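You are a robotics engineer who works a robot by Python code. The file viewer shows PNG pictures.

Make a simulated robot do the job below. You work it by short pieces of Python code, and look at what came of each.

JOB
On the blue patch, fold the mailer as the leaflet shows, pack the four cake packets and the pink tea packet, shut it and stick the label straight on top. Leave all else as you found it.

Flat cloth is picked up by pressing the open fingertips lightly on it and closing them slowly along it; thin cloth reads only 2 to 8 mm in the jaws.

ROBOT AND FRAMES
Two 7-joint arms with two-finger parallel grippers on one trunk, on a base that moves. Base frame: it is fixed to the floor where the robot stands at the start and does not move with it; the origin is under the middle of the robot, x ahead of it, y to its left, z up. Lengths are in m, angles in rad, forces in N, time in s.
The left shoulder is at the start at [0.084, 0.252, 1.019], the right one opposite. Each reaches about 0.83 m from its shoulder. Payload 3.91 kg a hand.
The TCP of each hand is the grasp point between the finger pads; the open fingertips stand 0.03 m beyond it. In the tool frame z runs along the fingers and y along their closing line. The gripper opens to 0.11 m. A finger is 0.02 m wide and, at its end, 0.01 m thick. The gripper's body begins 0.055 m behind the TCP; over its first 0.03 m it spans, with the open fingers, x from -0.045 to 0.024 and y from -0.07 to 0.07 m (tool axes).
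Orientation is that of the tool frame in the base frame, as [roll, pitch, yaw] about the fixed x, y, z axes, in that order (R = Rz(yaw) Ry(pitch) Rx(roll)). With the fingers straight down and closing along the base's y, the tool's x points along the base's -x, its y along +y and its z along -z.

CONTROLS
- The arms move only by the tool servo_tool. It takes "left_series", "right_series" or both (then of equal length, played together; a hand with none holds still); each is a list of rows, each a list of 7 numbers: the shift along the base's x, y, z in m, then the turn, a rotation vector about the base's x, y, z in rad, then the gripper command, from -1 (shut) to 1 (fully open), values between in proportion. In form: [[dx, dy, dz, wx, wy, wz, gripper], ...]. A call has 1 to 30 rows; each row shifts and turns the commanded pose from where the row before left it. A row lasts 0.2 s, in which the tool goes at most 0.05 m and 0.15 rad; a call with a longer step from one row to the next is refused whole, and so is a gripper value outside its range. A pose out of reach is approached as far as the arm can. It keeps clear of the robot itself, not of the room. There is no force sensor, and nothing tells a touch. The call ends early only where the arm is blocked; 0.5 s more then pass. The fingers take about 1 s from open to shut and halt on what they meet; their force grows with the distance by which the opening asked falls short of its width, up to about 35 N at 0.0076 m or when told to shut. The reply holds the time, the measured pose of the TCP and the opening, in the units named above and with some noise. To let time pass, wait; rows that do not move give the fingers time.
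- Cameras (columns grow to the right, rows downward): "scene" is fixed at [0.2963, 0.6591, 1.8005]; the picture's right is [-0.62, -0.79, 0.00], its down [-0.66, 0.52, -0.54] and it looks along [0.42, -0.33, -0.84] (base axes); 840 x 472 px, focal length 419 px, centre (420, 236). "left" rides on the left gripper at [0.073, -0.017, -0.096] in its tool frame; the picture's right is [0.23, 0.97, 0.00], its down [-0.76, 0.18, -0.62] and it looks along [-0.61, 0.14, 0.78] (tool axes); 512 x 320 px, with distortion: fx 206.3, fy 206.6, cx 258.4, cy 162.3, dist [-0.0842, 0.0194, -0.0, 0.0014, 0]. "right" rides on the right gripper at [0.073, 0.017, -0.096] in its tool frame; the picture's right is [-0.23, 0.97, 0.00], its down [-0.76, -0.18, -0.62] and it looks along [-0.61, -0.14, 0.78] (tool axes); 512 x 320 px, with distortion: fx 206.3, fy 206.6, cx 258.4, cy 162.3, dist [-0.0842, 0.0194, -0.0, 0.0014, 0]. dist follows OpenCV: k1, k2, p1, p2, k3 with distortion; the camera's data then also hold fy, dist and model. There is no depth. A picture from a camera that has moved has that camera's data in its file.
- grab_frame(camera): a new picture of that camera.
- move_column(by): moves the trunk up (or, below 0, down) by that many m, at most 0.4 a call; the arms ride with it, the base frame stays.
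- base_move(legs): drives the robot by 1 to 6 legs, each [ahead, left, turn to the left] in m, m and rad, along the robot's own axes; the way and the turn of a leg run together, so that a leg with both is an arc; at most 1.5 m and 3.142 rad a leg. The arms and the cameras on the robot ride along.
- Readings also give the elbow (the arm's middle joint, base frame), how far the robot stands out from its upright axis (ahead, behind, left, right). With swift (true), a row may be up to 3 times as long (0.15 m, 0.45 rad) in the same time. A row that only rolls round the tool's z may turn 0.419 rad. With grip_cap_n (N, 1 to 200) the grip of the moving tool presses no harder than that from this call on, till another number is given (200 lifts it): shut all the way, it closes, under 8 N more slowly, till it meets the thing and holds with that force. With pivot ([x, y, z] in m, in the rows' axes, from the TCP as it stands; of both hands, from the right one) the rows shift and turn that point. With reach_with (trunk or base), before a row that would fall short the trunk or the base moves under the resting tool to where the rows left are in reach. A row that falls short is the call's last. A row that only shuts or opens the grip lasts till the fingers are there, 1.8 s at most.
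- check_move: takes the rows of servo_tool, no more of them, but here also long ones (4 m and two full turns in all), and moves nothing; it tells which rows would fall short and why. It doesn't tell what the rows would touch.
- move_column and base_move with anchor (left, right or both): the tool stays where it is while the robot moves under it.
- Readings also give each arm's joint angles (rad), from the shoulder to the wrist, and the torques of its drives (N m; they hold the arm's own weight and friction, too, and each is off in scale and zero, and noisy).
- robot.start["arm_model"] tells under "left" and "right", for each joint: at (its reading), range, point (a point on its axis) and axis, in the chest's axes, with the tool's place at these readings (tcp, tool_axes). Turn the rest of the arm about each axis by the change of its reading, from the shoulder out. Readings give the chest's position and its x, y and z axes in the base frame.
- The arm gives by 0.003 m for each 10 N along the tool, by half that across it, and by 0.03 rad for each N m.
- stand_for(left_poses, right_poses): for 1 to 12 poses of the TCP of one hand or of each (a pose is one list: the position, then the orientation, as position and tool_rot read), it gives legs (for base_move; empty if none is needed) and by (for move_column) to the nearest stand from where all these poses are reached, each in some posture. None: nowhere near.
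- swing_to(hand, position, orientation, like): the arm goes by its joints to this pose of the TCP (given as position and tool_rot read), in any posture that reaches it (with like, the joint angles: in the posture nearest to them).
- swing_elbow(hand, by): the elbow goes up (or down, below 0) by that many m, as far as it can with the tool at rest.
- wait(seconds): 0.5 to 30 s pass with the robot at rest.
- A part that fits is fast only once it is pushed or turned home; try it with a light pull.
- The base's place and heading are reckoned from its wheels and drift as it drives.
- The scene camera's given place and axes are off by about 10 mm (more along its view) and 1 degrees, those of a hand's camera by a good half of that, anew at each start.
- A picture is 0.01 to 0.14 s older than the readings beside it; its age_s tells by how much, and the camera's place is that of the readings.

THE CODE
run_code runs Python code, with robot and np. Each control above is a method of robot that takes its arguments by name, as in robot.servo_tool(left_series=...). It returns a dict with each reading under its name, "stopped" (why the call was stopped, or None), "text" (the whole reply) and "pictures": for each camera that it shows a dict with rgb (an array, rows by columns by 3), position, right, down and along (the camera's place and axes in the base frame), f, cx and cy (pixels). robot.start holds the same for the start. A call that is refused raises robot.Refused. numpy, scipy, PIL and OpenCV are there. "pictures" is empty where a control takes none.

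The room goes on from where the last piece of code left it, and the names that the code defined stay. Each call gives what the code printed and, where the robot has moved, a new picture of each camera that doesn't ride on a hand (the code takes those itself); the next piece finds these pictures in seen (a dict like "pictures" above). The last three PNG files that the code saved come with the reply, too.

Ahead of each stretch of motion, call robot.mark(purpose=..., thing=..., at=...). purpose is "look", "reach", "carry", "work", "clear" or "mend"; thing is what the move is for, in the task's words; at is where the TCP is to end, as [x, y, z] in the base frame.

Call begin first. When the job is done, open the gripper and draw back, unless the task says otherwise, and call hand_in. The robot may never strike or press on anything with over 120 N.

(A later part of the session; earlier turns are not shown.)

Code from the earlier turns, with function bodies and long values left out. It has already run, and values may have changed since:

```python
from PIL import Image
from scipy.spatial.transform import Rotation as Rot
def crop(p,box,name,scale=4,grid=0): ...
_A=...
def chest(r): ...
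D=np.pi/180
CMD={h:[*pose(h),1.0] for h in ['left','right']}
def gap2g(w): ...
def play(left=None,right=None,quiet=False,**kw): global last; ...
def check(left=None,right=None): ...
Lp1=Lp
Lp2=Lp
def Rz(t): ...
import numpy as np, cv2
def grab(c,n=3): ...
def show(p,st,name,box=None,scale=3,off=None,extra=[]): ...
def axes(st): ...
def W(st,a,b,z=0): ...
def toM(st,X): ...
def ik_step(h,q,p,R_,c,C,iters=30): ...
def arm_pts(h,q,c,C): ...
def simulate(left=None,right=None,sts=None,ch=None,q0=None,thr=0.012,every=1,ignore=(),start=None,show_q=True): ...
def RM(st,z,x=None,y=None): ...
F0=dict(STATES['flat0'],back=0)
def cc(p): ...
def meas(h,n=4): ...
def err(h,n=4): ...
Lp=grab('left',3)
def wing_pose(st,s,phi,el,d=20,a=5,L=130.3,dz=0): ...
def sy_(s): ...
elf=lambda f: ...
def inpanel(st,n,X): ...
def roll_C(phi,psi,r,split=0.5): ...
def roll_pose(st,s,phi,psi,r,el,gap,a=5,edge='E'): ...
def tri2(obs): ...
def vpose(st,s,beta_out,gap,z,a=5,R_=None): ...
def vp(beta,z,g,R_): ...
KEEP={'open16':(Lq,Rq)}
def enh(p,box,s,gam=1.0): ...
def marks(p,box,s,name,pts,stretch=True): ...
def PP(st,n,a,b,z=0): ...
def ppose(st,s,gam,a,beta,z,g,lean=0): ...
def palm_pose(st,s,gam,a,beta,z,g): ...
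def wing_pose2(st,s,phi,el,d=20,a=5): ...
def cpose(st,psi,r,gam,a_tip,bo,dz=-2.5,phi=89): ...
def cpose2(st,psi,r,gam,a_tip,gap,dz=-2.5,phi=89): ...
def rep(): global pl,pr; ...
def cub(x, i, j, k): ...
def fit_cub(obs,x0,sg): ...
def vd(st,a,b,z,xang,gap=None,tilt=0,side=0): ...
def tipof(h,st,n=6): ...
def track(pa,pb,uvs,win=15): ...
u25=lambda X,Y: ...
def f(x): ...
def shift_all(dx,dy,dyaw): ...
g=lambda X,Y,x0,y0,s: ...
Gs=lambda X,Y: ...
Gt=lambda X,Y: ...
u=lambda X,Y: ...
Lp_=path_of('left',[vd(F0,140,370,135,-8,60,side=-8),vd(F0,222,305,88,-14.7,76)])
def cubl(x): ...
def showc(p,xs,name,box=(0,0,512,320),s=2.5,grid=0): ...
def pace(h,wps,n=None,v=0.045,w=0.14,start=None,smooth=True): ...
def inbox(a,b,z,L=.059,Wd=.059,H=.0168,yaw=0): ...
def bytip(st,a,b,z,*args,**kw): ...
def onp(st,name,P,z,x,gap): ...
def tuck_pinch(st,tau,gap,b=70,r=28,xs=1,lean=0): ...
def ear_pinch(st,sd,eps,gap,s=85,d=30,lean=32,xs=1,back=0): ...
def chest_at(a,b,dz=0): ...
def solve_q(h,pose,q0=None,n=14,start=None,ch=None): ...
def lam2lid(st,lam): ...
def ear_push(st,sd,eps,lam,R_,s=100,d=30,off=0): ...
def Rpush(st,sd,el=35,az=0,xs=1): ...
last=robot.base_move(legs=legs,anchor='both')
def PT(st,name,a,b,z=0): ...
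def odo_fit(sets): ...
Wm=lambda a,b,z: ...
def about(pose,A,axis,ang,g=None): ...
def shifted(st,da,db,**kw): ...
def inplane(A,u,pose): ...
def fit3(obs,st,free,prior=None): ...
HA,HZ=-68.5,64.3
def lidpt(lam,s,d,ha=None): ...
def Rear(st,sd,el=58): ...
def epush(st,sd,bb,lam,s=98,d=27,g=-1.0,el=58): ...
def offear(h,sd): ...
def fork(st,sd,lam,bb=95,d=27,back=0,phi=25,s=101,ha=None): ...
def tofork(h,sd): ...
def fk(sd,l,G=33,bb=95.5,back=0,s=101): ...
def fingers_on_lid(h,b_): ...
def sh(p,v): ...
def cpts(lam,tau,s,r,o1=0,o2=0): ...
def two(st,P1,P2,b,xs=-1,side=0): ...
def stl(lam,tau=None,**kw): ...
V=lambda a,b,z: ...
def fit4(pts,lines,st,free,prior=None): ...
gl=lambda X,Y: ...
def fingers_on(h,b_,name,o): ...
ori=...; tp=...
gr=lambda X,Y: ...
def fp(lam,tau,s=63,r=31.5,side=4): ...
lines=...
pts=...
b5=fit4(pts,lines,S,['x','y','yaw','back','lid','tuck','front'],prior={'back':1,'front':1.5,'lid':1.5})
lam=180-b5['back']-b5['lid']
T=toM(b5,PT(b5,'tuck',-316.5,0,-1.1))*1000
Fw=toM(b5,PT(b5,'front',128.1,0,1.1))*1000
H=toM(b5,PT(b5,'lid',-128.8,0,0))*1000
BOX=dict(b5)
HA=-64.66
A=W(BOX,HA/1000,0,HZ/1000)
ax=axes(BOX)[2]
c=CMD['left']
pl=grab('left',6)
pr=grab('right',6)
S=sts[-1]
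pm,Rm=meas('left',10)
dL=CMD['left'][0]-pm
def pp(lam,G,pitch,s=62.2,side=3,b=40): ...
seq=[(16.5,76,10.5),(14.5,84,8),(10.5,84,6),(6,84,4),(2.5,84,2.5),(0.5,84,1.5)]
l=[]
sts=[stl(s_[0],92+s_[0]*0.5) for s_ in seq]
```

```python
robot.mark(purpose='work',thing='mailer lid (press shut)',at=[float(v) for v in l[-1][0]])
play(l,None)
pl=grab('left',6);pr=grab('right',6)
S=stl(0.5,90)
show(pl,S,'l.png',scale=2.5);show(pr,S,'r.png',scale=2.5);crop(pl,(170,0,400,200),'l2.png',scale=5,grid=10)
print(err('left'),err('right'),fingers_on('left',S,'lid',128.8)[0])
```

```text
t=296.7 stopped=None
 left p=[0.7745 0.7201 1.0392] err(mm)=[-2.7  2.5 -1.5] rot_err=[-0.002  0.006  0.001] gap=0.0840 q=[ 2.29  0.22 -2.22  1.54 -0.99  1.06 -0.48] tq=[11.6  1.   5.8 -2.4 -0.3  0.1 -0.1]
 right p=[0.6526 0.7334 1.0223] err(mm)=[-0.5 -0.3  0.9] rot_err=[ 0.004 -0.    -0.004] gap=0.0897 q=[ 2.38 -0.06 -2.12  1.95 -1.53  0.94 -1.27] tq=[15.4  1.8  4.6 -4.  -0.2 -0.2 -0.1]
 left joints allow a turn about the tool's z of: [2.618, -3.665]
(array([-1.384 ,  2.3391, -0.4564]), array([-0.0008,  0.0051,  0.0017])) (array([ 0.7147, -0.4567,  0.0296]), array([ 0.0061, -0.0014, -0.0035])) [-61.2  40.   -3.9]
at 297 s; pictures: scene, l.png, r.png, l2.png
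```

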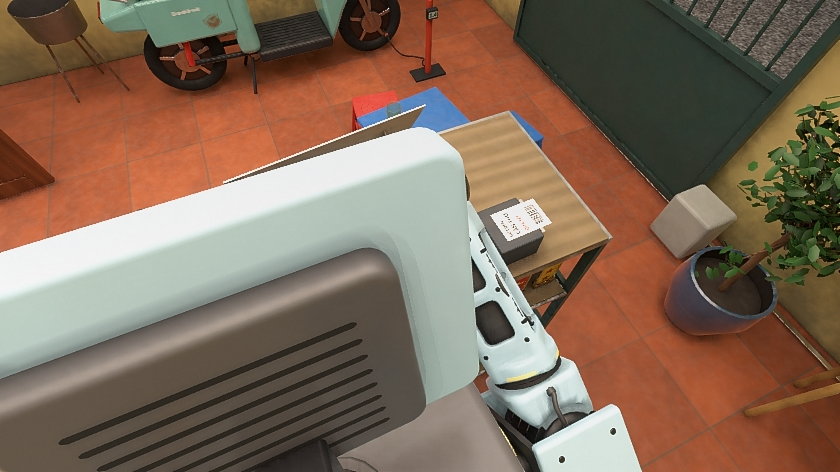

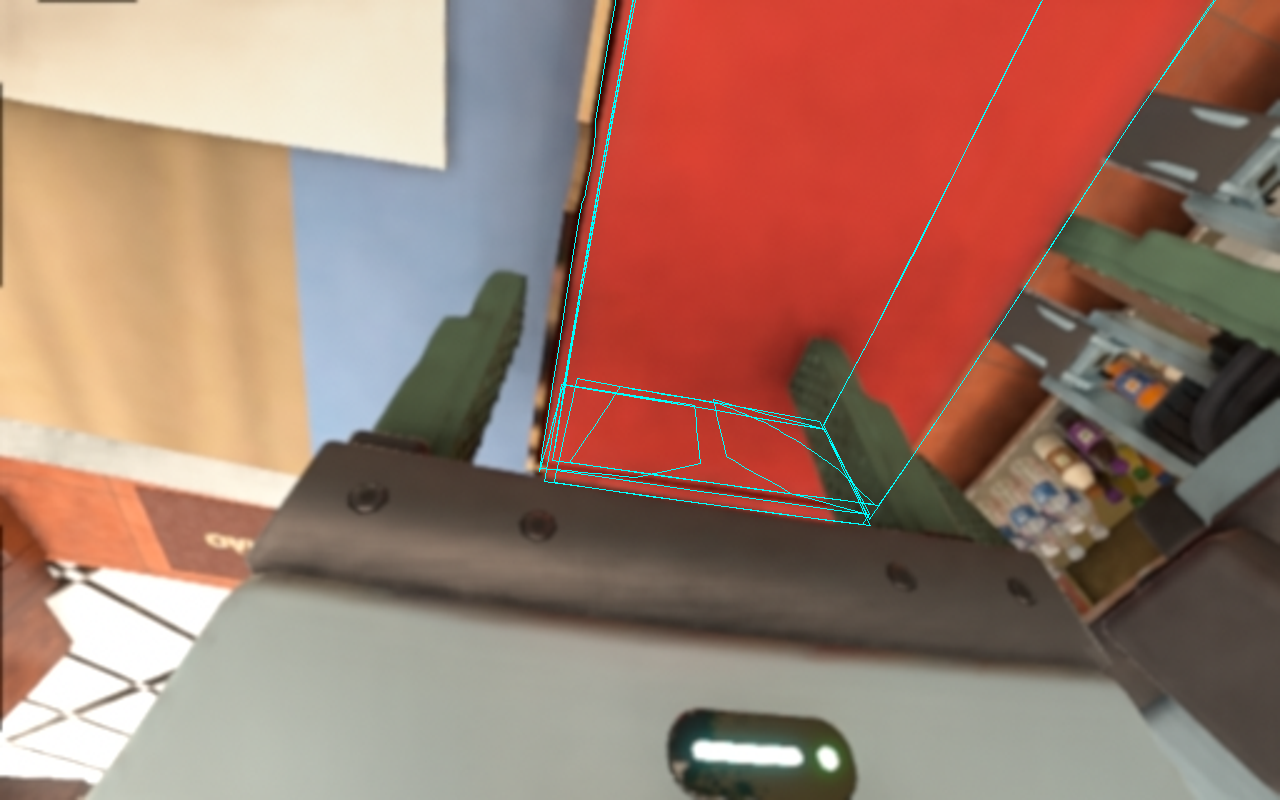

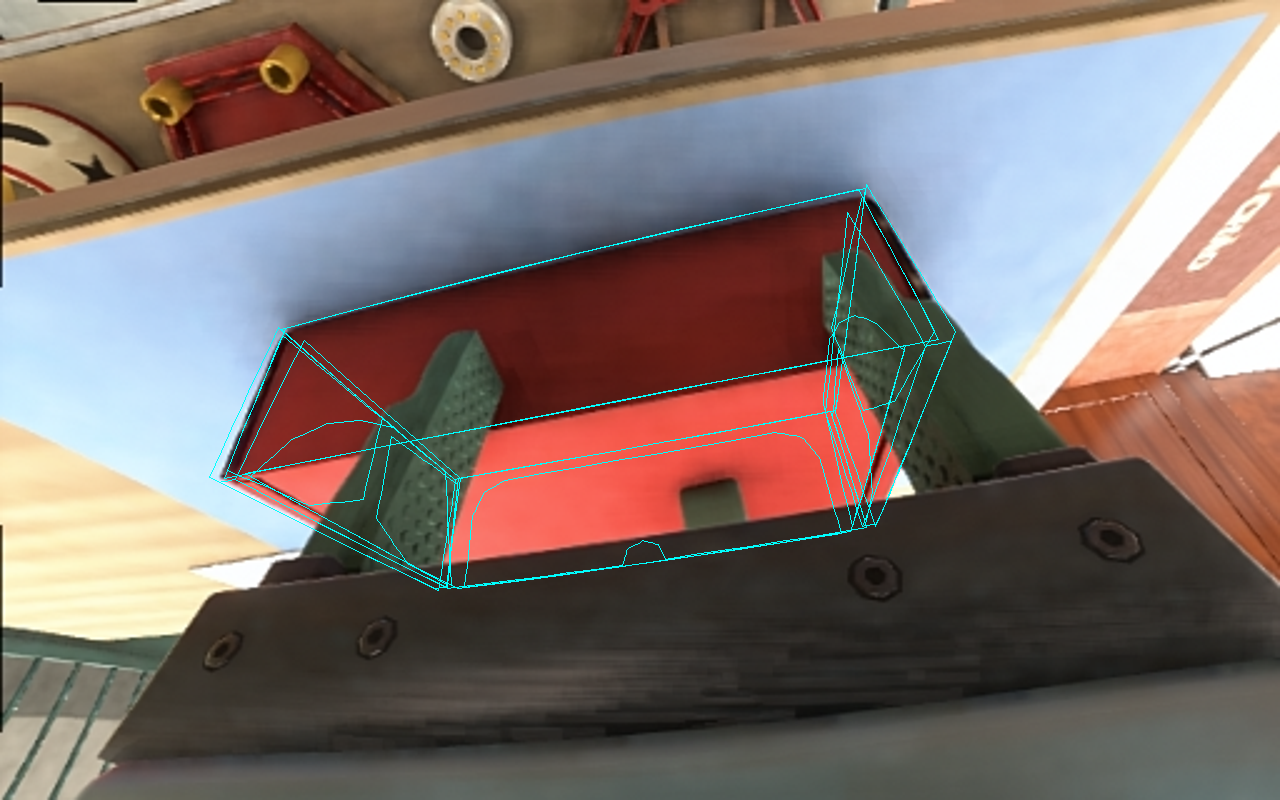

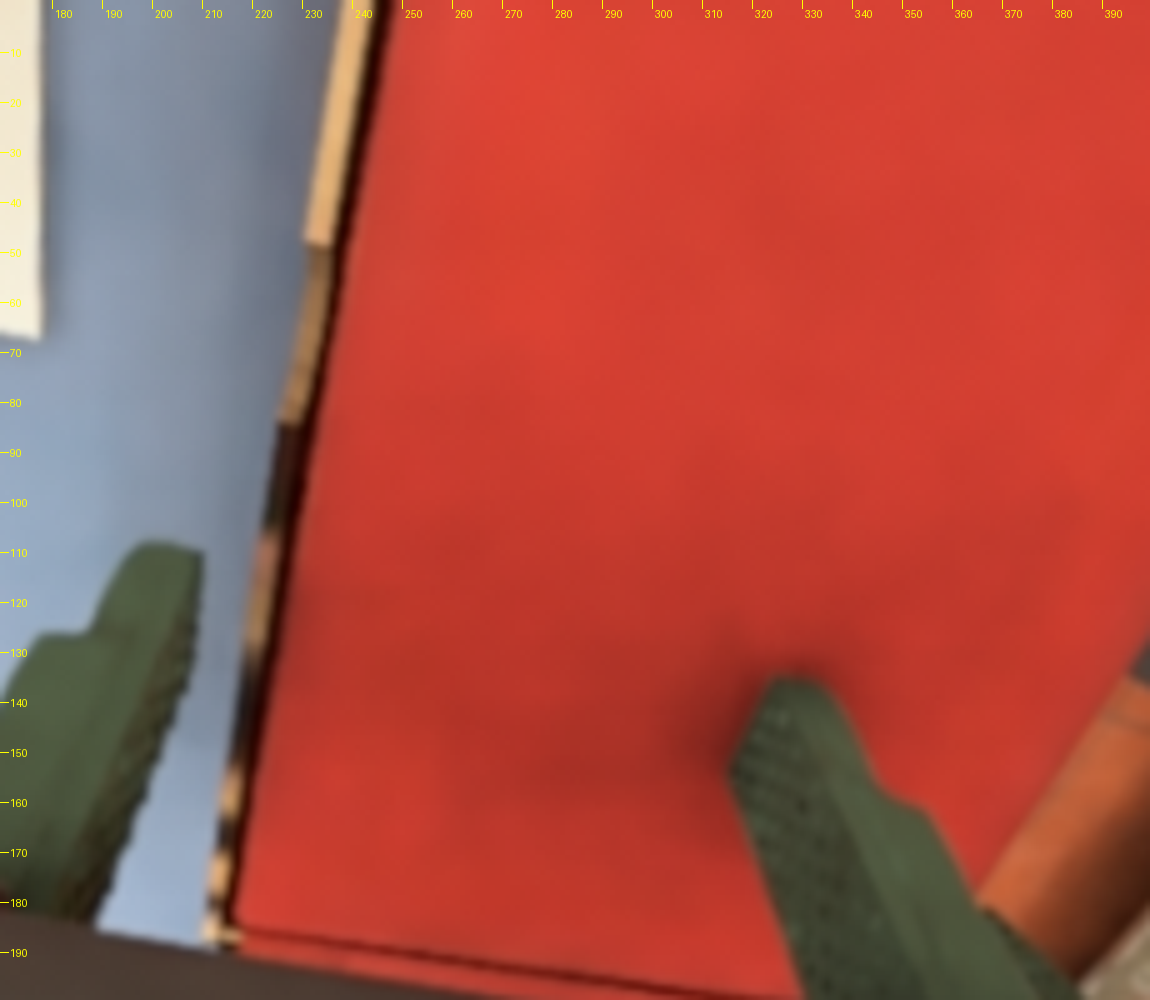

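```python
crop(pr,(70,60,390,230),'r.png',scale=4,grid=10)
gl=lambda X,Y:g(X,Y,170,0,5)
lines=[(pl,'front',(128.1,-97,0),(128.1,97,0),[gl(355,10),gl(322,220),gl(268,560),gl(217,900)]),
(pl,'lid',(-259.3,-97,-1.1),(-259.3,97,-1.1),[gl(390,10),gl(345,300),gl(285,650),gl(240,900)]),
(pl,'lid',(-128.8,-97,-1.1),(-128.8,97,-1.1),[u25(1208,3),u25(918,445)]),(pl,'lid',(-128.8,97.1,-1.1),(-258.5,97.1,-1.1),[gl(260,923),gl(780,993)])]
pts=[(pr,'base',(-66.2,-108,-0.8),u25(286,337)),(pr,'base',(-66.2,108,-0.8),u25(867,196)),(pl,'front',(128.1,-10.8,-1.1),gl(305,243)),(pl,'front',(128.1,105.4,0),gl(213,937))]
b6=fit4(pts,lines,S,['x','y','yaw','back','lid','front'],prior={'back':1,'front':1.5,'lid':3})
print(180-b6['back']-b6['lid'],fingers_on('left',b6,'lid',128.8)[0])
```

```text
res [ 0.3 -1.7 -0.4 -0.9  0.5 -0.9  0.   1.2 -0.2 -0.4 -0.1  0.4  0.4 -0.9 -0.6  0.5 -0.1 -0.2 -0.   1. ]
x=0.7335±0.00076, y=0.6851±0.00056, yaw=-0.1628±0.0038, back=89.68±0.75, lid=90.3±0.95, front=87.14±0.74 | in BOX [3.3 0.3 0. ] yaw -0.03
0.02261028717948932 [-59.2  39.6  -4.4]
at 297 s; pictures: r.png
```

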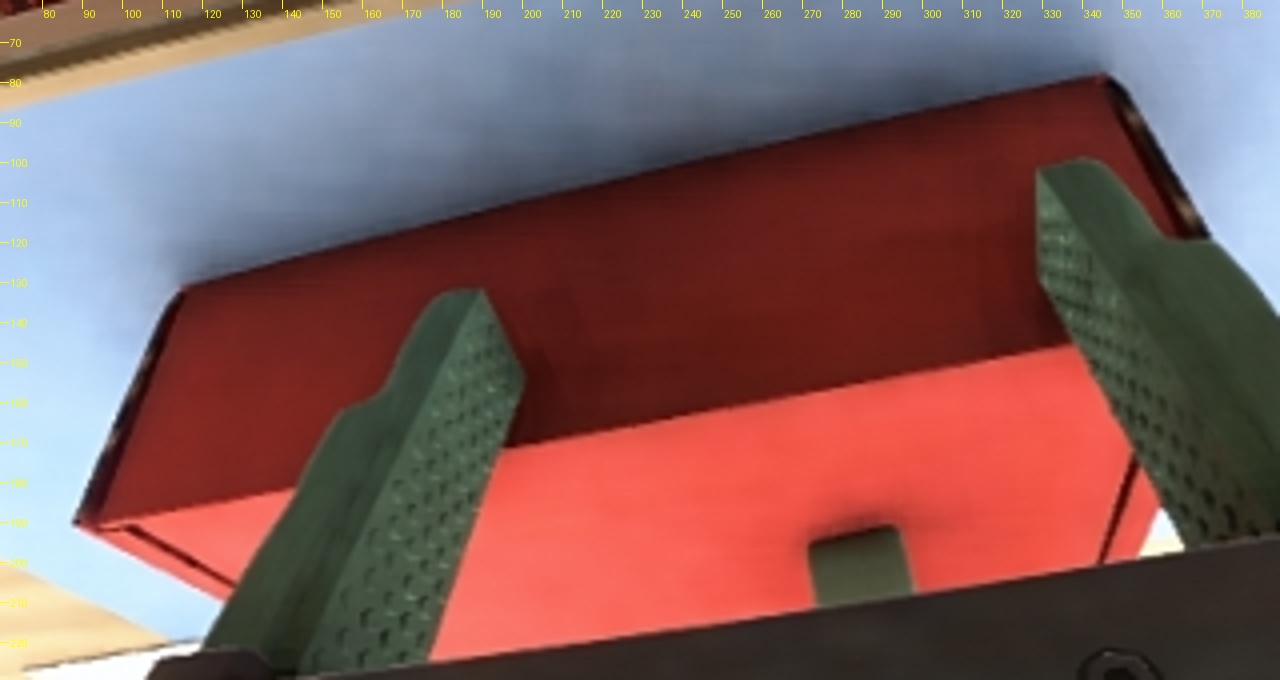

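```python
BOX=dict(b6,tuck=90,earL=88,earR=88)
c=CMD['left'];l=[sh(c,V(0,0,-2)),sh(c,V(0,0,-2))]
play(l,None,quiet=True);e1=err('left',8);p1=grab('left',4)
robot.mark(purpose='clear',thing='mailer lid',at=[float(v) for v in sh(c,V(0,0,10))[0]])
play([sh(c,V(0,0,1)),sh(c,V(0,0,5)),sh(c,V(0,0,10))],None)
pl=grab('left',6);pr=grab('right',6)
print(e1,err('left',8))
show(pl,BOX,'l.png',scale=2.5);crop(pr,(70,60,390,230),'r.png',scale=4,grid=10);crop(pl,(170,0,400,200),'l2.png',scale=5,grid=10)
```

```text
t=298.2 stopped=None
 left p=[0.7757 0.7225 1.0483] err(mm)=[-1.5  4.9 -2.4] rot_err=[-0.002  0.001 -0.001] gap=0.0840 q=[ 2.31  0.22 -2.22  1.55 -0.98  1.07 -0.48] tq=[13.2  1.5  8.  -4.1  0.2 -0.  -0.1]
 right p=[0.653  0.7333 1.0225] err(mm)=[-0.1 -0.4  1.1] rot_err=[ 0.004 -0.    -0.004] gap=0.0897 q=[ 2.38 -0.06 -2.11  1.95 -1.53  0.94 -1.27] tq=[14.6  2.   4.8 -4.3 -0.3 -0.1 -0.2]
 left joints allow a turn about the tool's z of: [2.618, -3.665]
(array([-2.0091,  2.0912,  0.9123]), array([-0.0014,  0.0062,  0.0005])) (array([-0.9602,  3.5397, -1.3417]), array([-0.0001,  0.0012, -0.0017]))
at 298 s; pictures: scene, l.png, r.png, l2.png
```

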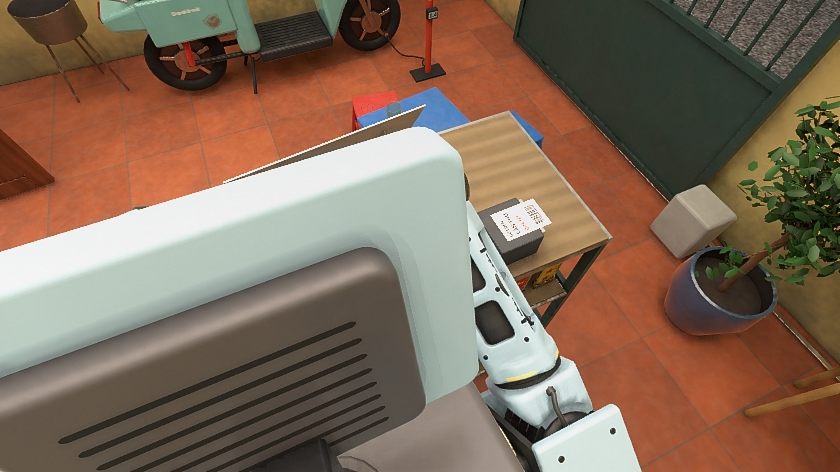

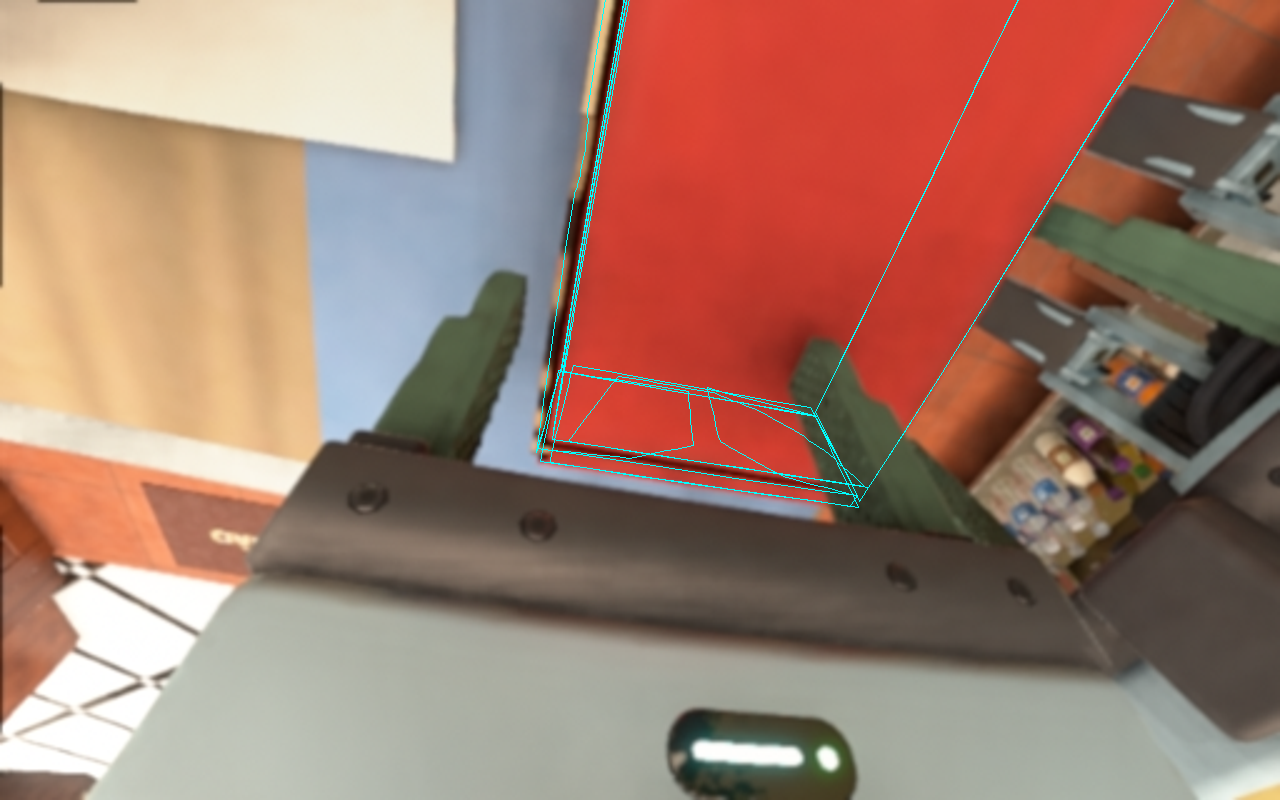

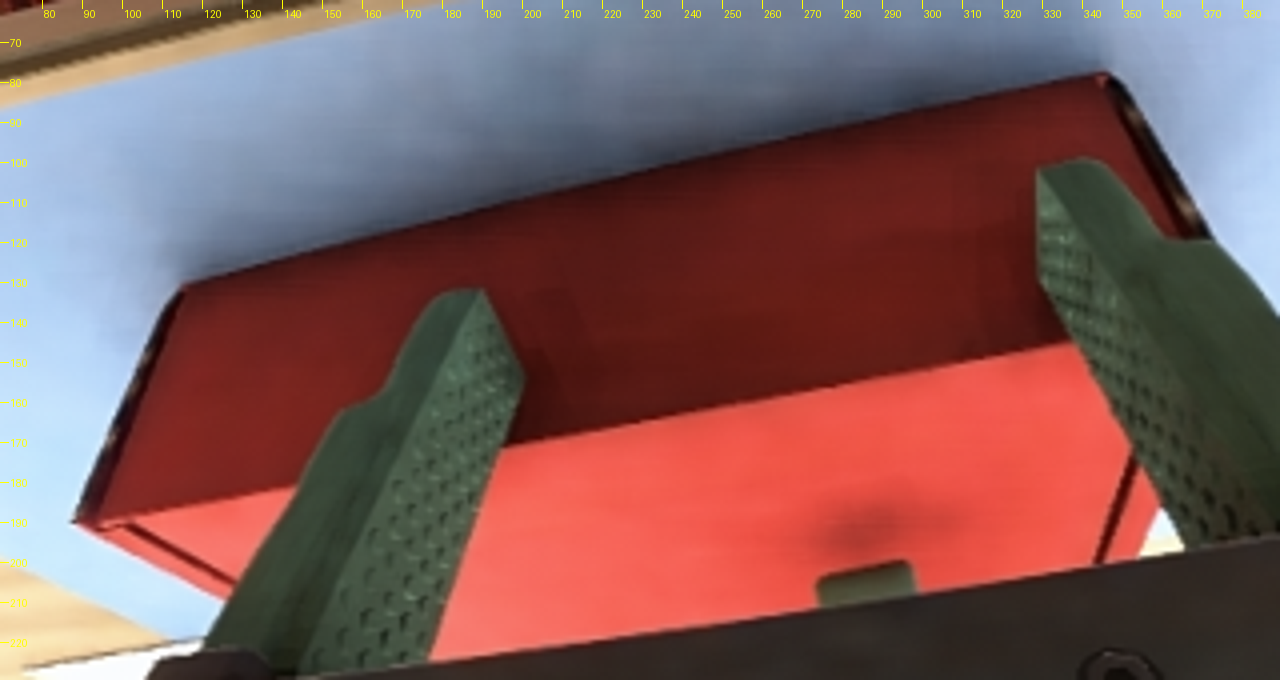

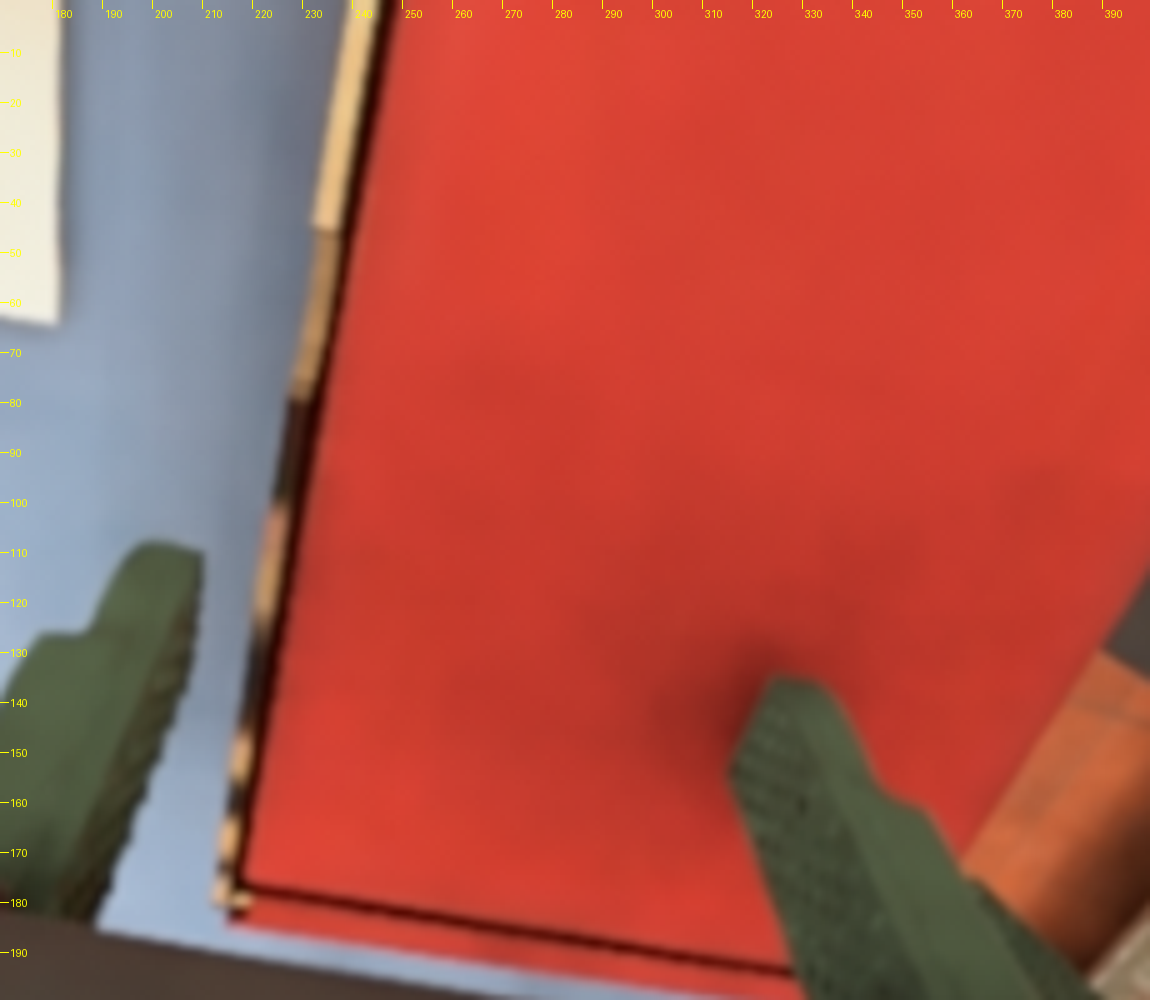

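```python
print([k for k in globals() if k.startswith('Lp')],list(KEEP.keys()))
for nm in ('Lp1','Lp2'):
    o=globals()[nm];print(nm,type(o),o.keys() if isinstance(o,dict) else None)
crop(Lp2,(0,0,512,320),'a.png',scale=2.5)
crop(KEEP['lab1'],(0,0,)+KEEP['lab1']['rgb'].shape[1::-1],'b.png',scale=2.2)
crop(KEEP['lab2'],(0,0,)+KEEP['lab2']['rgb'].shape[1::-1],'c.png',scale=2.2)
```

```text
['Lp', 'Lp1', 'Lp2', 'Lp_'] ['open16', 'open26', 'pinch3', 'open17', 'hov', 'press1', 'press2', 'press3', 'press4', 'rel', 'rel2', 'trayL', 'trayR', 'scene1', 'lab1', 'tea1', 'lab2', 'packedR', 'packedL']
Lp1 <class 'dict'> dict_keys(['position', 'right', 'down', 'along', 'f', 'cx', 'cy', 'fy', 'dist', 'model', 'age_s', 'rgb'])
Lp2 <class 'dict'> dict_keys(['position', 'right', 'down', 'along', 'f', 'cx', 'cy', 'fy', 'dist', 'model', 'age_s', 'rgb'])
at 298 s; pictures: a.png, b.png, c.png
```

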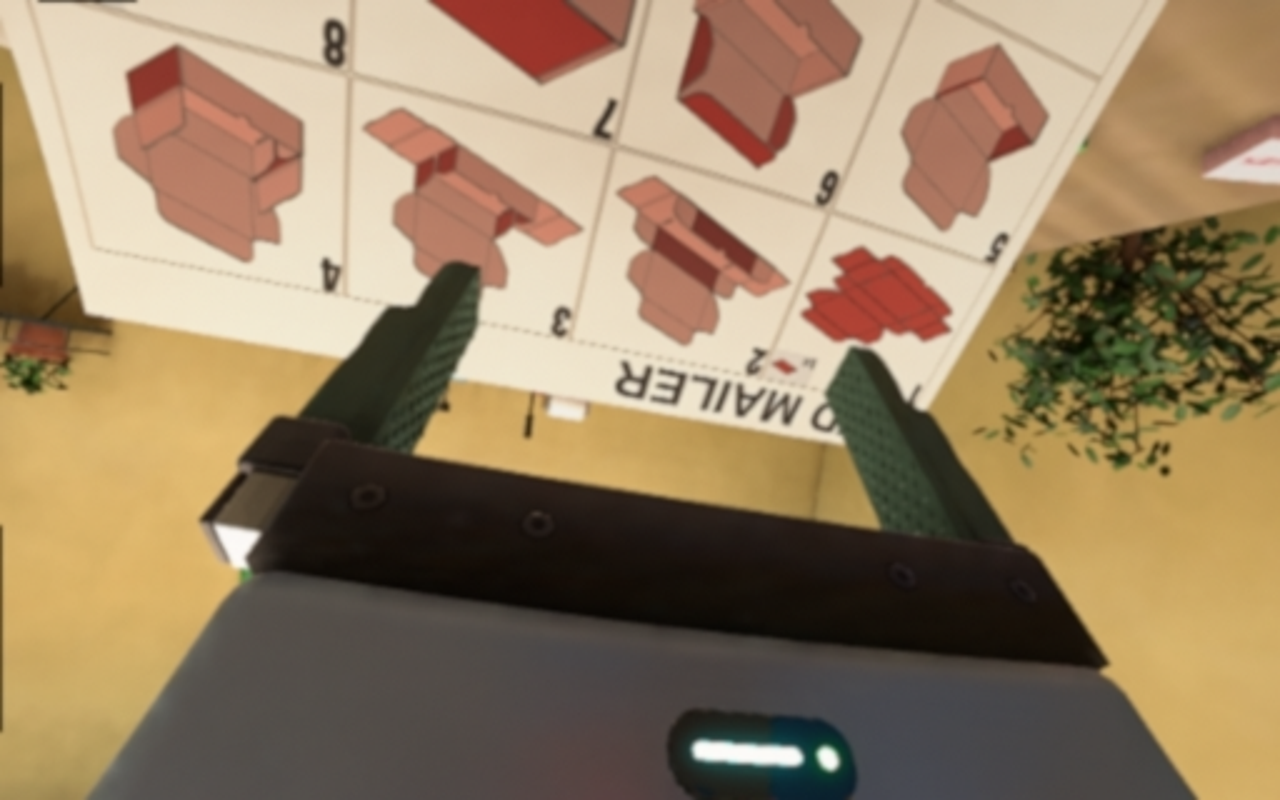

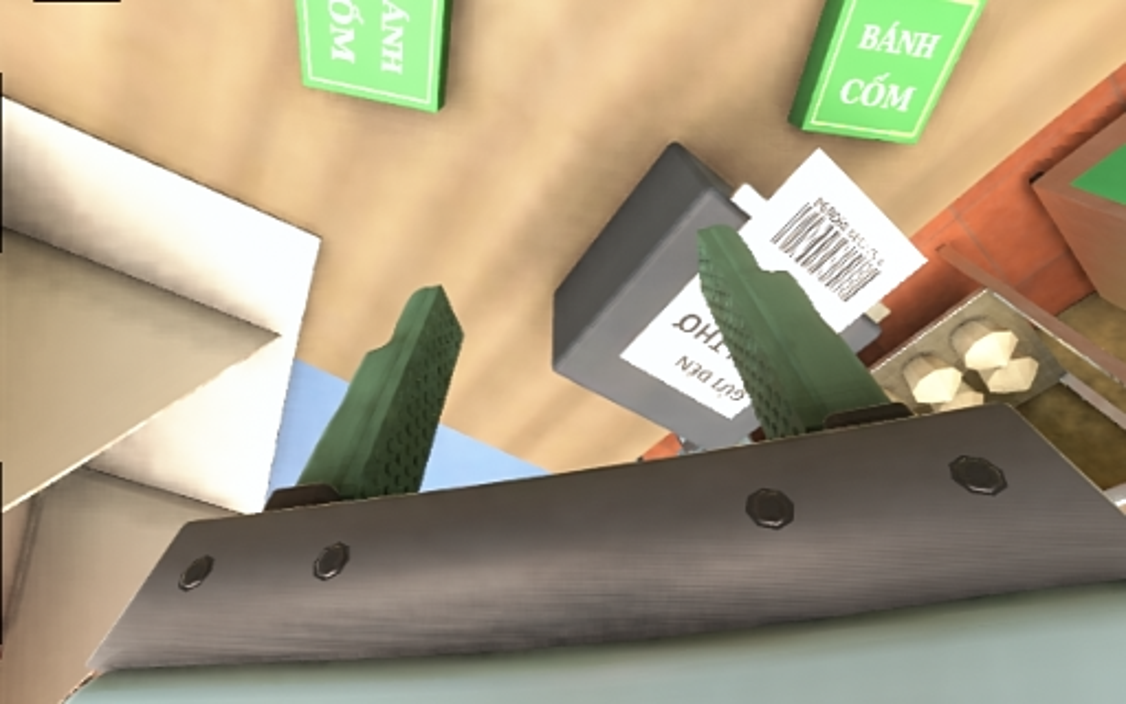

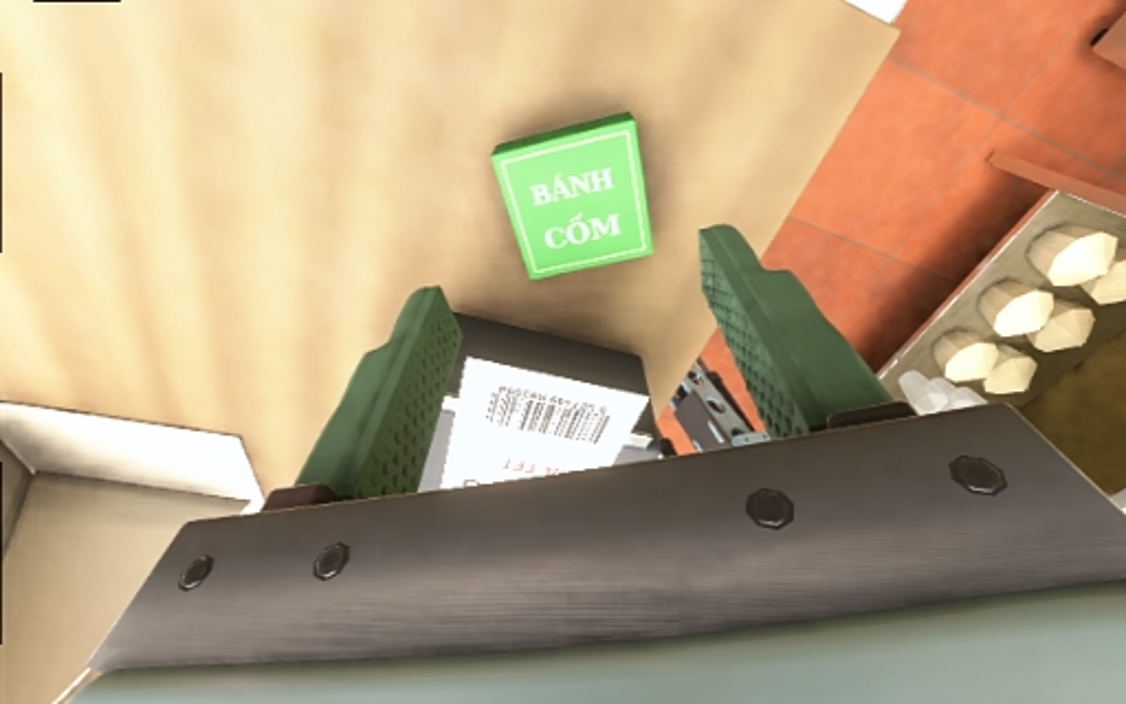

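```python
Image.fromarray(Lp1['rgb'][::-1,::-1]).resize((1408,880),Image.BICUBIC).save('a.png')
ps=grab('scene',8);crop(ps,(460,180,580,280),'b.png',scale=10,grid=10)
print(type(Lp),type(Lp_))
```

```text
<class 'dict'> <class 'list'>
at 298 s; pictures: a.png, b.png
```

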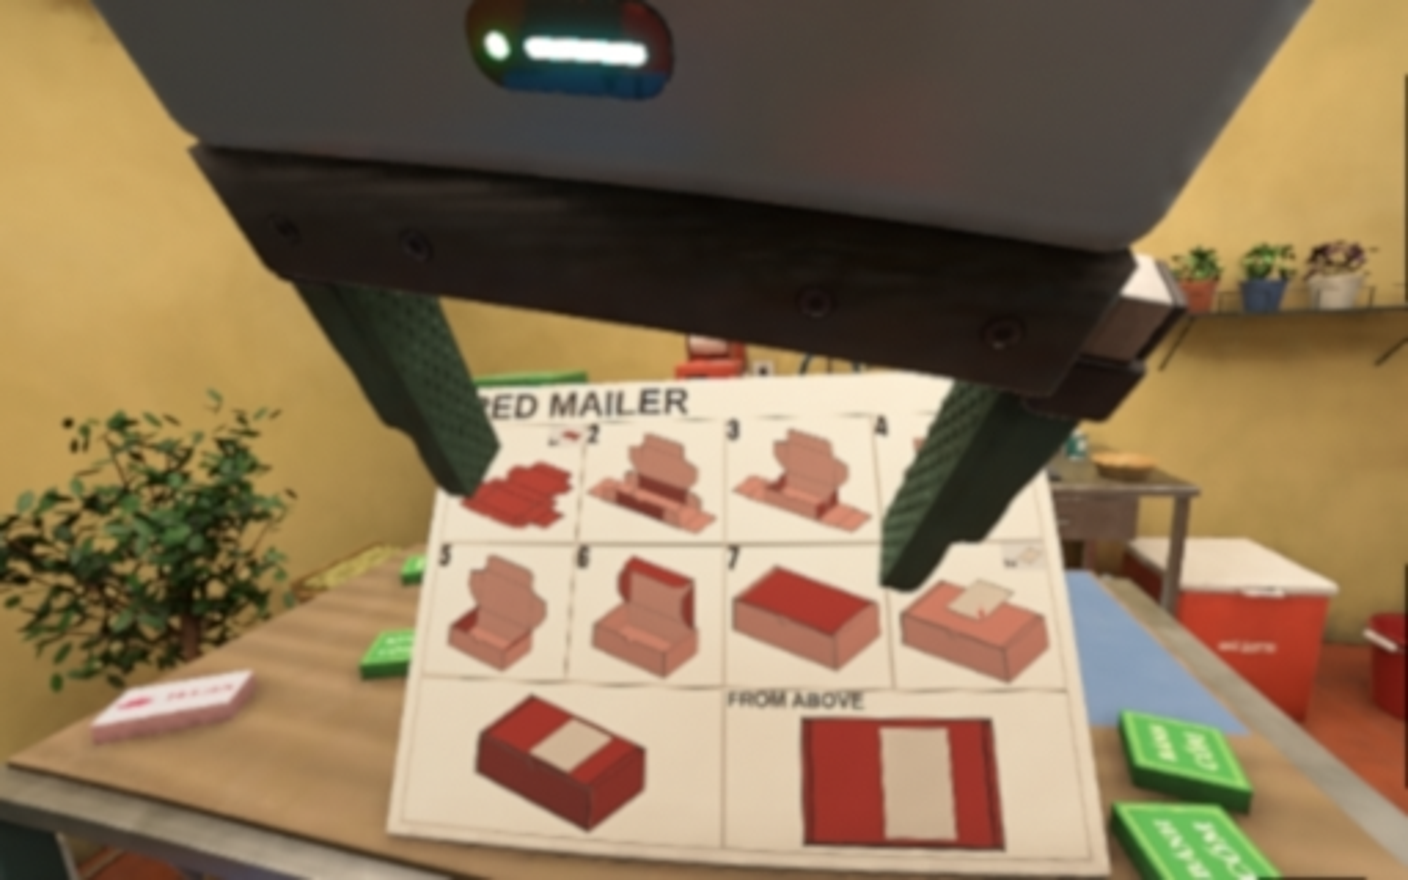

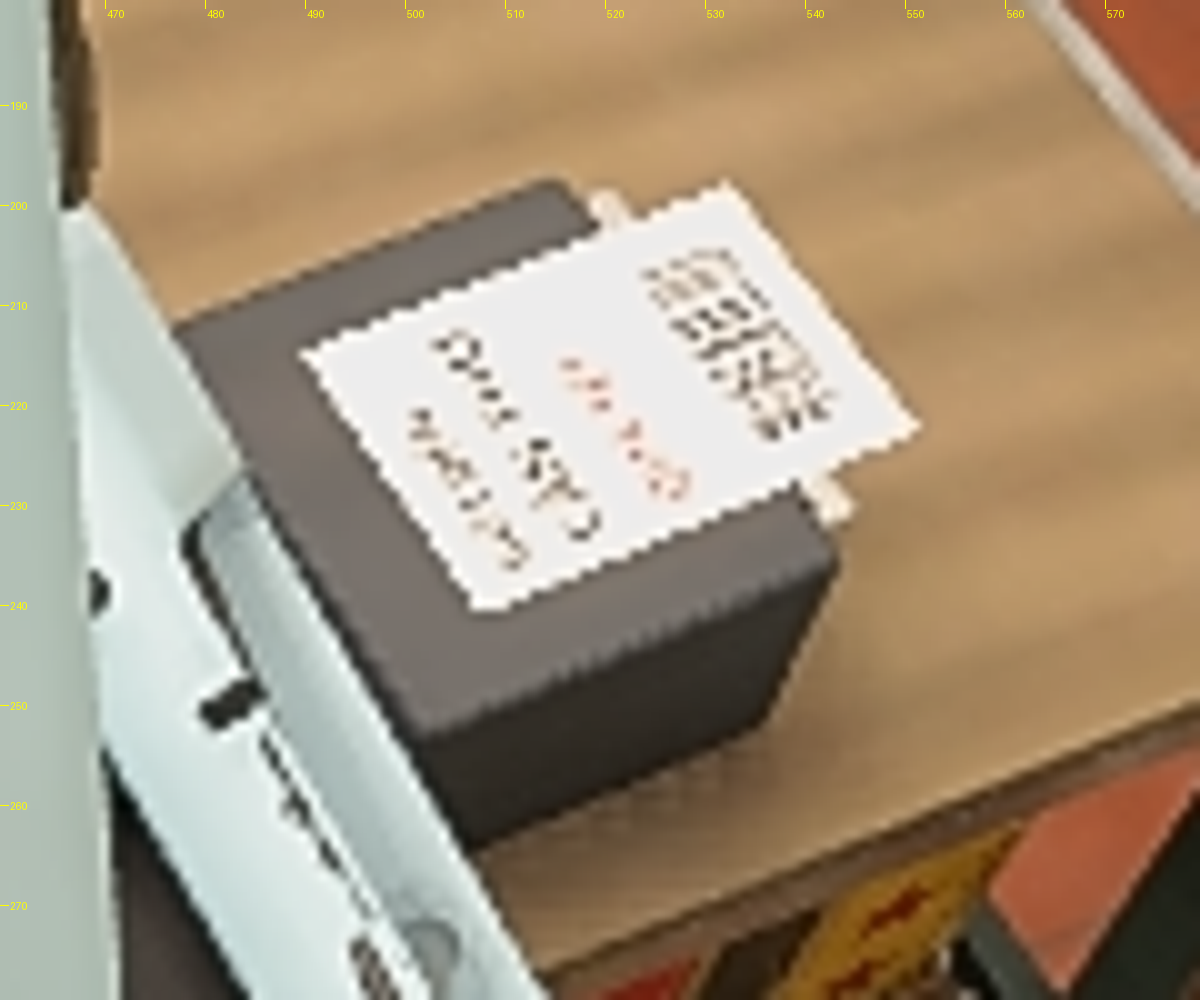

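```python
def lat(st,a,b,z,hd,pitch,gap,xs=1):
    zz=np.array([np.cos(hd*D)*np.cos(pitch*D),np.sin(hd*D)*np.cos(pitch*D),-np.sin(pitch*D)]);xx=xs*np.array([np.sin(hd*D),-np.cos(hd*D),0])
    R_=RM(st,zz,x=xx);return [W(st,a/1000,b/1000,z/1000)-R_@np.array([0,0,.03]),R_,-1.0 if gap==0 else gap2g(gap/1000)]
P6=lambda p:[float(v) for v in np.r_[p[0],Rot.from_matrix(p[1]).as_euler('xyz')]]
print(toM(F0,[BOX['x'],BOX['y'],.9442]),(BOX['yaw']-F0['yaw'])/D, toM(F0,[*last['robot x, y, heading'][:2],0]))
for xs in(1,-1):
    pk=lat(F0,-2,-400,71,91,7,20,xs);pc=lat(BOX,-47,19,79,0,7,0,xs);pn=bytip(BOX,20,19,66,-90,50)
    print(xs,robot.stand_for(left_poses=[P6(pn)],right_poses=[P6(pk),P6(pc)])['text'])
```

```text
[0.0187 0.165  0.    ] 4.414836660639233 [-0.441   0.1473 -0.9442]
1 legs: [[0.0, -0.15, 0.0], [0.0, 0.0, 0.262]]
by: 0.0
-1 legs: [[-0.075, -0.15, 0.0], [0.0, 0.0, 0.262]]
by: -0.2
at 298 s; pictures: scene
```

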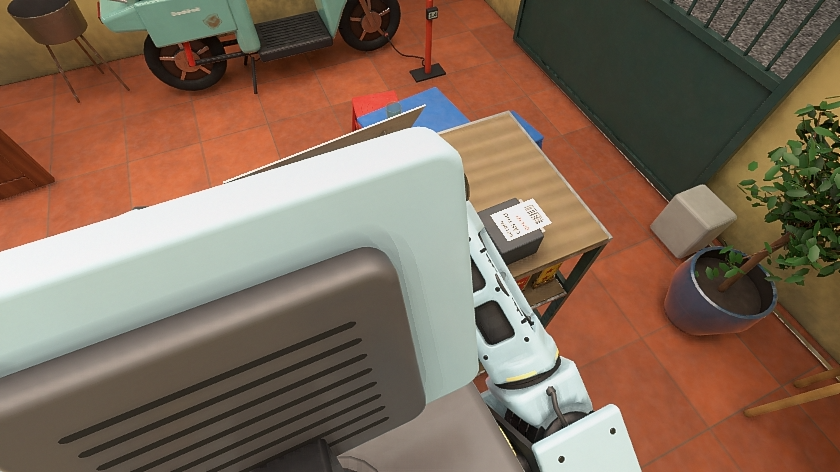

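```python
def V(t): return np.eye(2) if abs(t)<1e-6 else np.array([[np.sin(t),-(1-np.cos(t))],[1-np.cos(t),np.sin(t)]])/t
VB=lambda a,b,z:W(BOX,a/1000,b/1000,z/1000)-W(BOX,0,0,0)
VF=lambda a,b,z:W(F0,a/1000,b/1000,z/1000)-W(F0,0,0,0)
def chest_stand(a,b,dth=0,dz=0):
    c,C=chest(last);x,y,th=last['robot x, y, heading'];t=W(F0,a/1000,b/1000);Rr=Rz(dth*D)
    return np.array([t[0],t[1],dz])+Rr@(c-np.array([x,y,0])),Rr@C
def runq(h,path,ch,q):
    qs=[];em=0
    for p in path:
        q,e=ik_step(h,q,p[0],p[1],*ch);qs.append(q.copy());em=max(em,e)
    qs=np.array(qs);return qs,em,np.minimum(qs-_A[h]['rng'][:,0],_A[h]['rng'][:,1]-qs)
print(_A['right']['rng'].T)
qlat=np.array([2.164,0.841,-2.304,1.915,0.403,0.398,-1.058])
pk=lat(F0,-2,-400,71,91,7,20,1);pc=lat(BOX,-47,19,79,0,7,0,1);pn=bytip(BOX,20,19,66,-90,50)
st0=fk(-1,31)
for (a,b,dth,dz) in [(-441,147,0,0),(-441,0,15,0),(-441,0,0,0),(-520,0,0,0),(-520,-60,0,0),(-520,-60,10,0),(-600,-50,0,0),(-520,0,0,-.1),(-560,-100,0,-.1),(-600,0,0,-.1)]:
    ch=chest_stand(a,b,dth,dz)
    q,e=solve_q('right',pk,qlat,n=30,start=st0,ch=ch)
    for k in range(30): q,e=ik_step('right',q,pk[0],pk[1],*ch)
    pth=pace('right',[sh(pk,VF(0,0,50)),lat(F0,-30,-130,130,50,10,0),sh(pc,VB(0,0,25)),pc],start=pk)
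    qs,em,mg=runq('right',pth,ch,q)
    ql,el=solve_q('left',pn,ch=ch)
    print((a,b,dth,dz),'e %.4f %.4f %.4f'%(e,em,el),'\n  pick',np.round(q,2),'place',np.round(qs[-1],2),'min',np.round(mg.min(0),2),'\n  elb',np.round(toM(F0,arm_pts('right',q,*ch)[1])*1000),np.round(toM(F0,arm_pts('right',qs[-1],*ch)[1])*1000),'left',np.round(ql,2))
```

```text
[[-1.1519 -0.4014 -2.5656  0.0349 -2.8623 -2.0071 -3.002 ]
 [ 2.9671  2.5656  2.5656  2.5133  2.8623  2.0071  3.002 ]]
(-441, 147, 0, 0) e 0.0456 0.0429 0.0000 
  pick [ 1.45  1.13 -1.67  0.54 -0.09  2.01 -0.52] place [ 1.44  0.11 -1.9   2.13  2.79  2.01 -2.98] min [0.97 0.51 0.28 0.   0.   0.   0.02] 
  elb [-251. -396.  217.] [-104. -113.  144.] left [ 2.32  0.14 -2.23  1.56 -1.01  1.06 -0.39]
(-441, 0, 15, 0) e 0.0000 0.0547 0.0000 
  pick [ 2.28  1.67 -2.56  1.3  -0.06  1.61 -0.55] place [ 1.04 -0.09 -1.52  1.78 -0.74 -1.96 -0.22] min [0.63 0.31 0.15 0.   1.84 0.03 2.44] 
  elb [-259. -561.  252.] [-136. -119.   49.] left [ 2.26  0.17 -2.19  1.45 -1.04  1.13 -0.74]
(-441, 0, 0, 0) e 0.0000 0.0390 0.0000 
  pick [ 1.98  1.08 -2.56  1.1   0.31  1.67 -0.72] place [ 1.38 -0.32 -1.84  1.63  2.86  1.94 -3.  ] min [0.59 0.09 0.   0.   0.   0.06 0.  ] 
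  elb [-233. -540.  283.] [-137. -122.  141.] left [ 2.4   0.49 -2.35  1.76 -1.11  1.05 -0.56]
(-520, 0, 0, 0) e 0.0000 0.0002 0.0000 
  pick [ 1.68  0.78 -2.41  0.47  0.51  1.93 -0.58] place [ 0.68 -0.37 -1.1   1.47 -1.05 -1.23 -0.48] min [0.72 0.03 0.04 0.24 1.67 0.14 1.55] 
  elb [-241. -473.  221.] [-355. -110.   12.] left [ 2.26  0.39 -2.29  1.38 -1.04  1.16 -0.77]
(-520, -60, 0, 0) e 0.0000 0.0291 0.0000 
  pick [ 1.85  0.84 -2.46  0.89  0.44  1.65 -0.65] place [ 1.32 -0.4  -1.69  1.22 -0.35 -1.63  0.04] min [0.77 0.   0.06 0.28 1.92 0.38 1.69] 
  elb [-250. -550.  263.] [-234. -156.  134.] left [ 2.28  0.51 -2.32  1.4  -1.06  1.17 -0.87]
(-520, -60, 10, 0) e 0.0000 0.0249 0.0000 
  pick [ 2.    1.16 -2.56  1.12  0.36  1.57 -0.7 ] place [ 1.39 -0.28 -1.71  1.34  2.86  1.76 -3.  ] min [0.59 0.12 0.   0.13 0.   0.23 0.  ] 
  elb [-241. -572.  282.] [-190. -137.  145.] left [ 2.16  0.25 -2.22  1.13 -1.02  1.24 -0.99]
(-600, -50, 0, 0) e 0.0290 0.0428 0.0000 
  pick [ 1.54  0.64 -1.72  0.31  0.01  1.82 -0.38] place [ 1.23 -0.37 -1.42  1.03 -0.55 -1.35 -0.07] min [1.29 0.03 0.84 0.28 2.31 0.16 2.66] 
  elb [-294. -478.  197.] [-320. -155.  117.] left [ 2.09  0.29 -2.24  0.84 -0.97  1.32 -1.12]
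(-520, 0, 0, -0.1) e 0.0000 0.0002 0.0000 
  pick [ 2.05  0.9  -2.54  0.78  0.45  1.83 -0.48] place [ 1.5  -0.26 -1.55  1.6  -0.22 -1.78 -0.09] min [0.4  0.14 0.01 0.15 2.28 0.18 2.45] 
  elb [-264. -503.  205.] [-192. -139.   80.] left [ 2.4   0.39 -2.22  1.32 -0.95  1.35 -0.82]
(-560, -100, 0, -0.1) e 0.0000 0.1084 0.0000 
  pick [ 2.08  0.79 -2.49  0.95  0.48  1.59 -0.47] place [ 1.69 -0.4  -1.7   1.16  0.03 -1.67  0.08] min [0.55 0.   0.04 0.38 1.95 0.34 2.14] 
  elb [-279. -576.  219.] [-238. -196.  135.] left [ 2.33  0.48 -2.25  1.08 -0.98  1.43 -1.09]
(-600, 0, 0, -0.1) e 0.0328 0.0295 0.0000 
  pick [ 1.71  0.67 -1.76  0.19  0.03  1.98 -0.23] place [ 1.86 -0.27 -1.83  1.37  0.19 -1.54  0.25] min [0.88 0.13 0.63 0.19 2.65 0.03 2.75] 
  elb [-289. -437.  142.] [-256. -136.  181.] left [ 2.2   0.17 -2.19  0.71 -0.92  1.52 -1.1 ]
at 298 s; pictures: none, as the robot has not moved
```

```python
SA=(-452,-40);SBs=(-620,170)
cur_ab=toM(F0,[*last['robot x, y, heading'][:2],0])[:2]*1000
off=VF(cur_ab[0]-SA[0],cur_ab[1]-SA[1],0)
hi=lat(F0,-8,-455,150,91,25,24,1)   # where the hand is to be after the side-step
hi0=sh(hi,off);print(np.round(toM(F0,hi0[0])*1000))
c=CMD['right']
w1=sh(c,VB(-18,-10,25));m2=tp(-100,-85,110,ori(22,11,120),70);m1=tp(-60,-270,140,ori(46,5,58),45)
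r=pace('right',[w1,m2,m1,hi0])
cl=CMD['left'];l=pace('left',[[cl[0]+VB(0,25,60),cl[1],gap2g(0.05)]],n=8)
print(len(r));q=simulate(l,r,BOX,thr=0.03)
print(check(l,r))
chA=chest_stand(*SA)
pre=lat(F0,-2,-440,78,91,9,24,1)
pth=pace('right',[pre,pk,sh(pk,VF(0,-10,95))],start=hi);qs,em,mg=runq('right',pth,chA,q['right']);print(em,np.round(qs[-1],2),np.round(mg.min(0),2))
simulate(None,pth,None,ch=chA,q0=q,start={'left':sh(l[-1],-off),'right':hi},thr=0.03)
for SBs in [(-620,170),(-650,170),(-620,230),(-660,230)]:
    offB=VF(SBs[0]-SA[0],SBs[1]-SA[1],0);chB=chest_stand(*SBs)
    s0=sh(pth[-1],offB)
    p2=pace('right',[lat(F0,-110,10,140,45,8,0),sh(pc,VB(-10,0,35)),pc],start=s0);q2,em,mg=runq('right',p2,chB,qs[-1]);print(SBs,len(p2),'%.4f'%em,np.round(q2[-1],2),np.round(mg.min(0),2),np.round(toM(F0,arm_pts('right',q2[-1],*chB)[1])*1000),'max dq',np.round(np.abs(np.diff(q2,axis=0)).max(),2),np.round(solve_q('left',pn,ch=chB)[0],2))
```

```text
[   4. -295.  163.]
27
   ('left', 'fingers', 'front') 20.7 mm @0
   ('left', 'fingers', 'lid') 20.3 mm @0
   ('left', 'fingers', 'tuck') 22.4 mm @0
   ('right', 'fingers', 'back') 24.2 mm @0
   ('right', 'fingers', 'lid') 24.2 mm @0
left q end [ 2.41  0.3  -2.18  1.56 -0.93  1.19 -0.54] margin [0.56 0.63 0.36 0.96 1.89 0.82 2.46] elbow [-0.131  0.472  0.445]
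right q end [ 2.29  1.27 -2.33  1.28 -0.22  1.53 -0.27] margin [0.48 0.4  0.23 0.21 1.38 0.48 1.75] elbow [-0.289 -0.419  0.317]
every row is in reach
4.942874374180011e-05 [ 2.13  1.23 -2.28  1.31  0.1   1.53 -0.38] [0.84 1.33 0.24 1.09 2.69 0.4  2.39]
   ('right', 'body', 'table') 16.3 mm @2
   ('right', 'fingers', 'printer') 2.4 mm @3
right q end [ 2.13  1.23 -2.28  1.31  0.1   1.53 -0.38] margin [0.84 1.33 0.24 1.09 2.69 0.4  2.39] elbow [-0.286 -0.601  0.302]
(-620, 170) 12 0.0002 [ 0.61 -0.11 -0.68  1.75 -0.76 -0.92 -0.8 ] [0.79 0.29 0.28 0.29 2.03 0.75 1.83] [-454.  -29.  -19.] max dq 0.99 [ 1.84 -0.22 -1.55  0.3  -1.59  1.54 -0.98]
(-650, 170) 12 0.0001 [ 0.71 -0.08 -0.7   1.64 -0.73 -0.91 -0.73] [0.81 0.32 0.29 0.4  2.1  0.74 1.86] [-454.  -37.   -5.] max dq 0.89 [ 1.83 -0.23 -1.54  0.25 -1.61  1.49 -1.03]
(-620, 230) 12 0.0002 [ 0.5  -0.09 -0.51  1.88 -0.62 -0.82 -1.02] [0.79 0.31 0.28 0.29 1.64 0.72 1.44] [-484.   21.  -32.] max dq 1.29 [ 1.83 -0.33 -1.54  0.24 -1.61  1.5  -0.93]
(-660, 230) 12 0.0001 [ 0.65 -0.02 -0.56  1.74 -0.6  -0.83 -0.87] [0.81 0.38 0.29 0.43 1.86 0.71 1.76] [-477.   -3.  -15.] max dq 0.72 [ 1.83 -0.32 -1.52  0.22 -1.64  1.45 -0.97]
at 298 s; pictures: scene
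```

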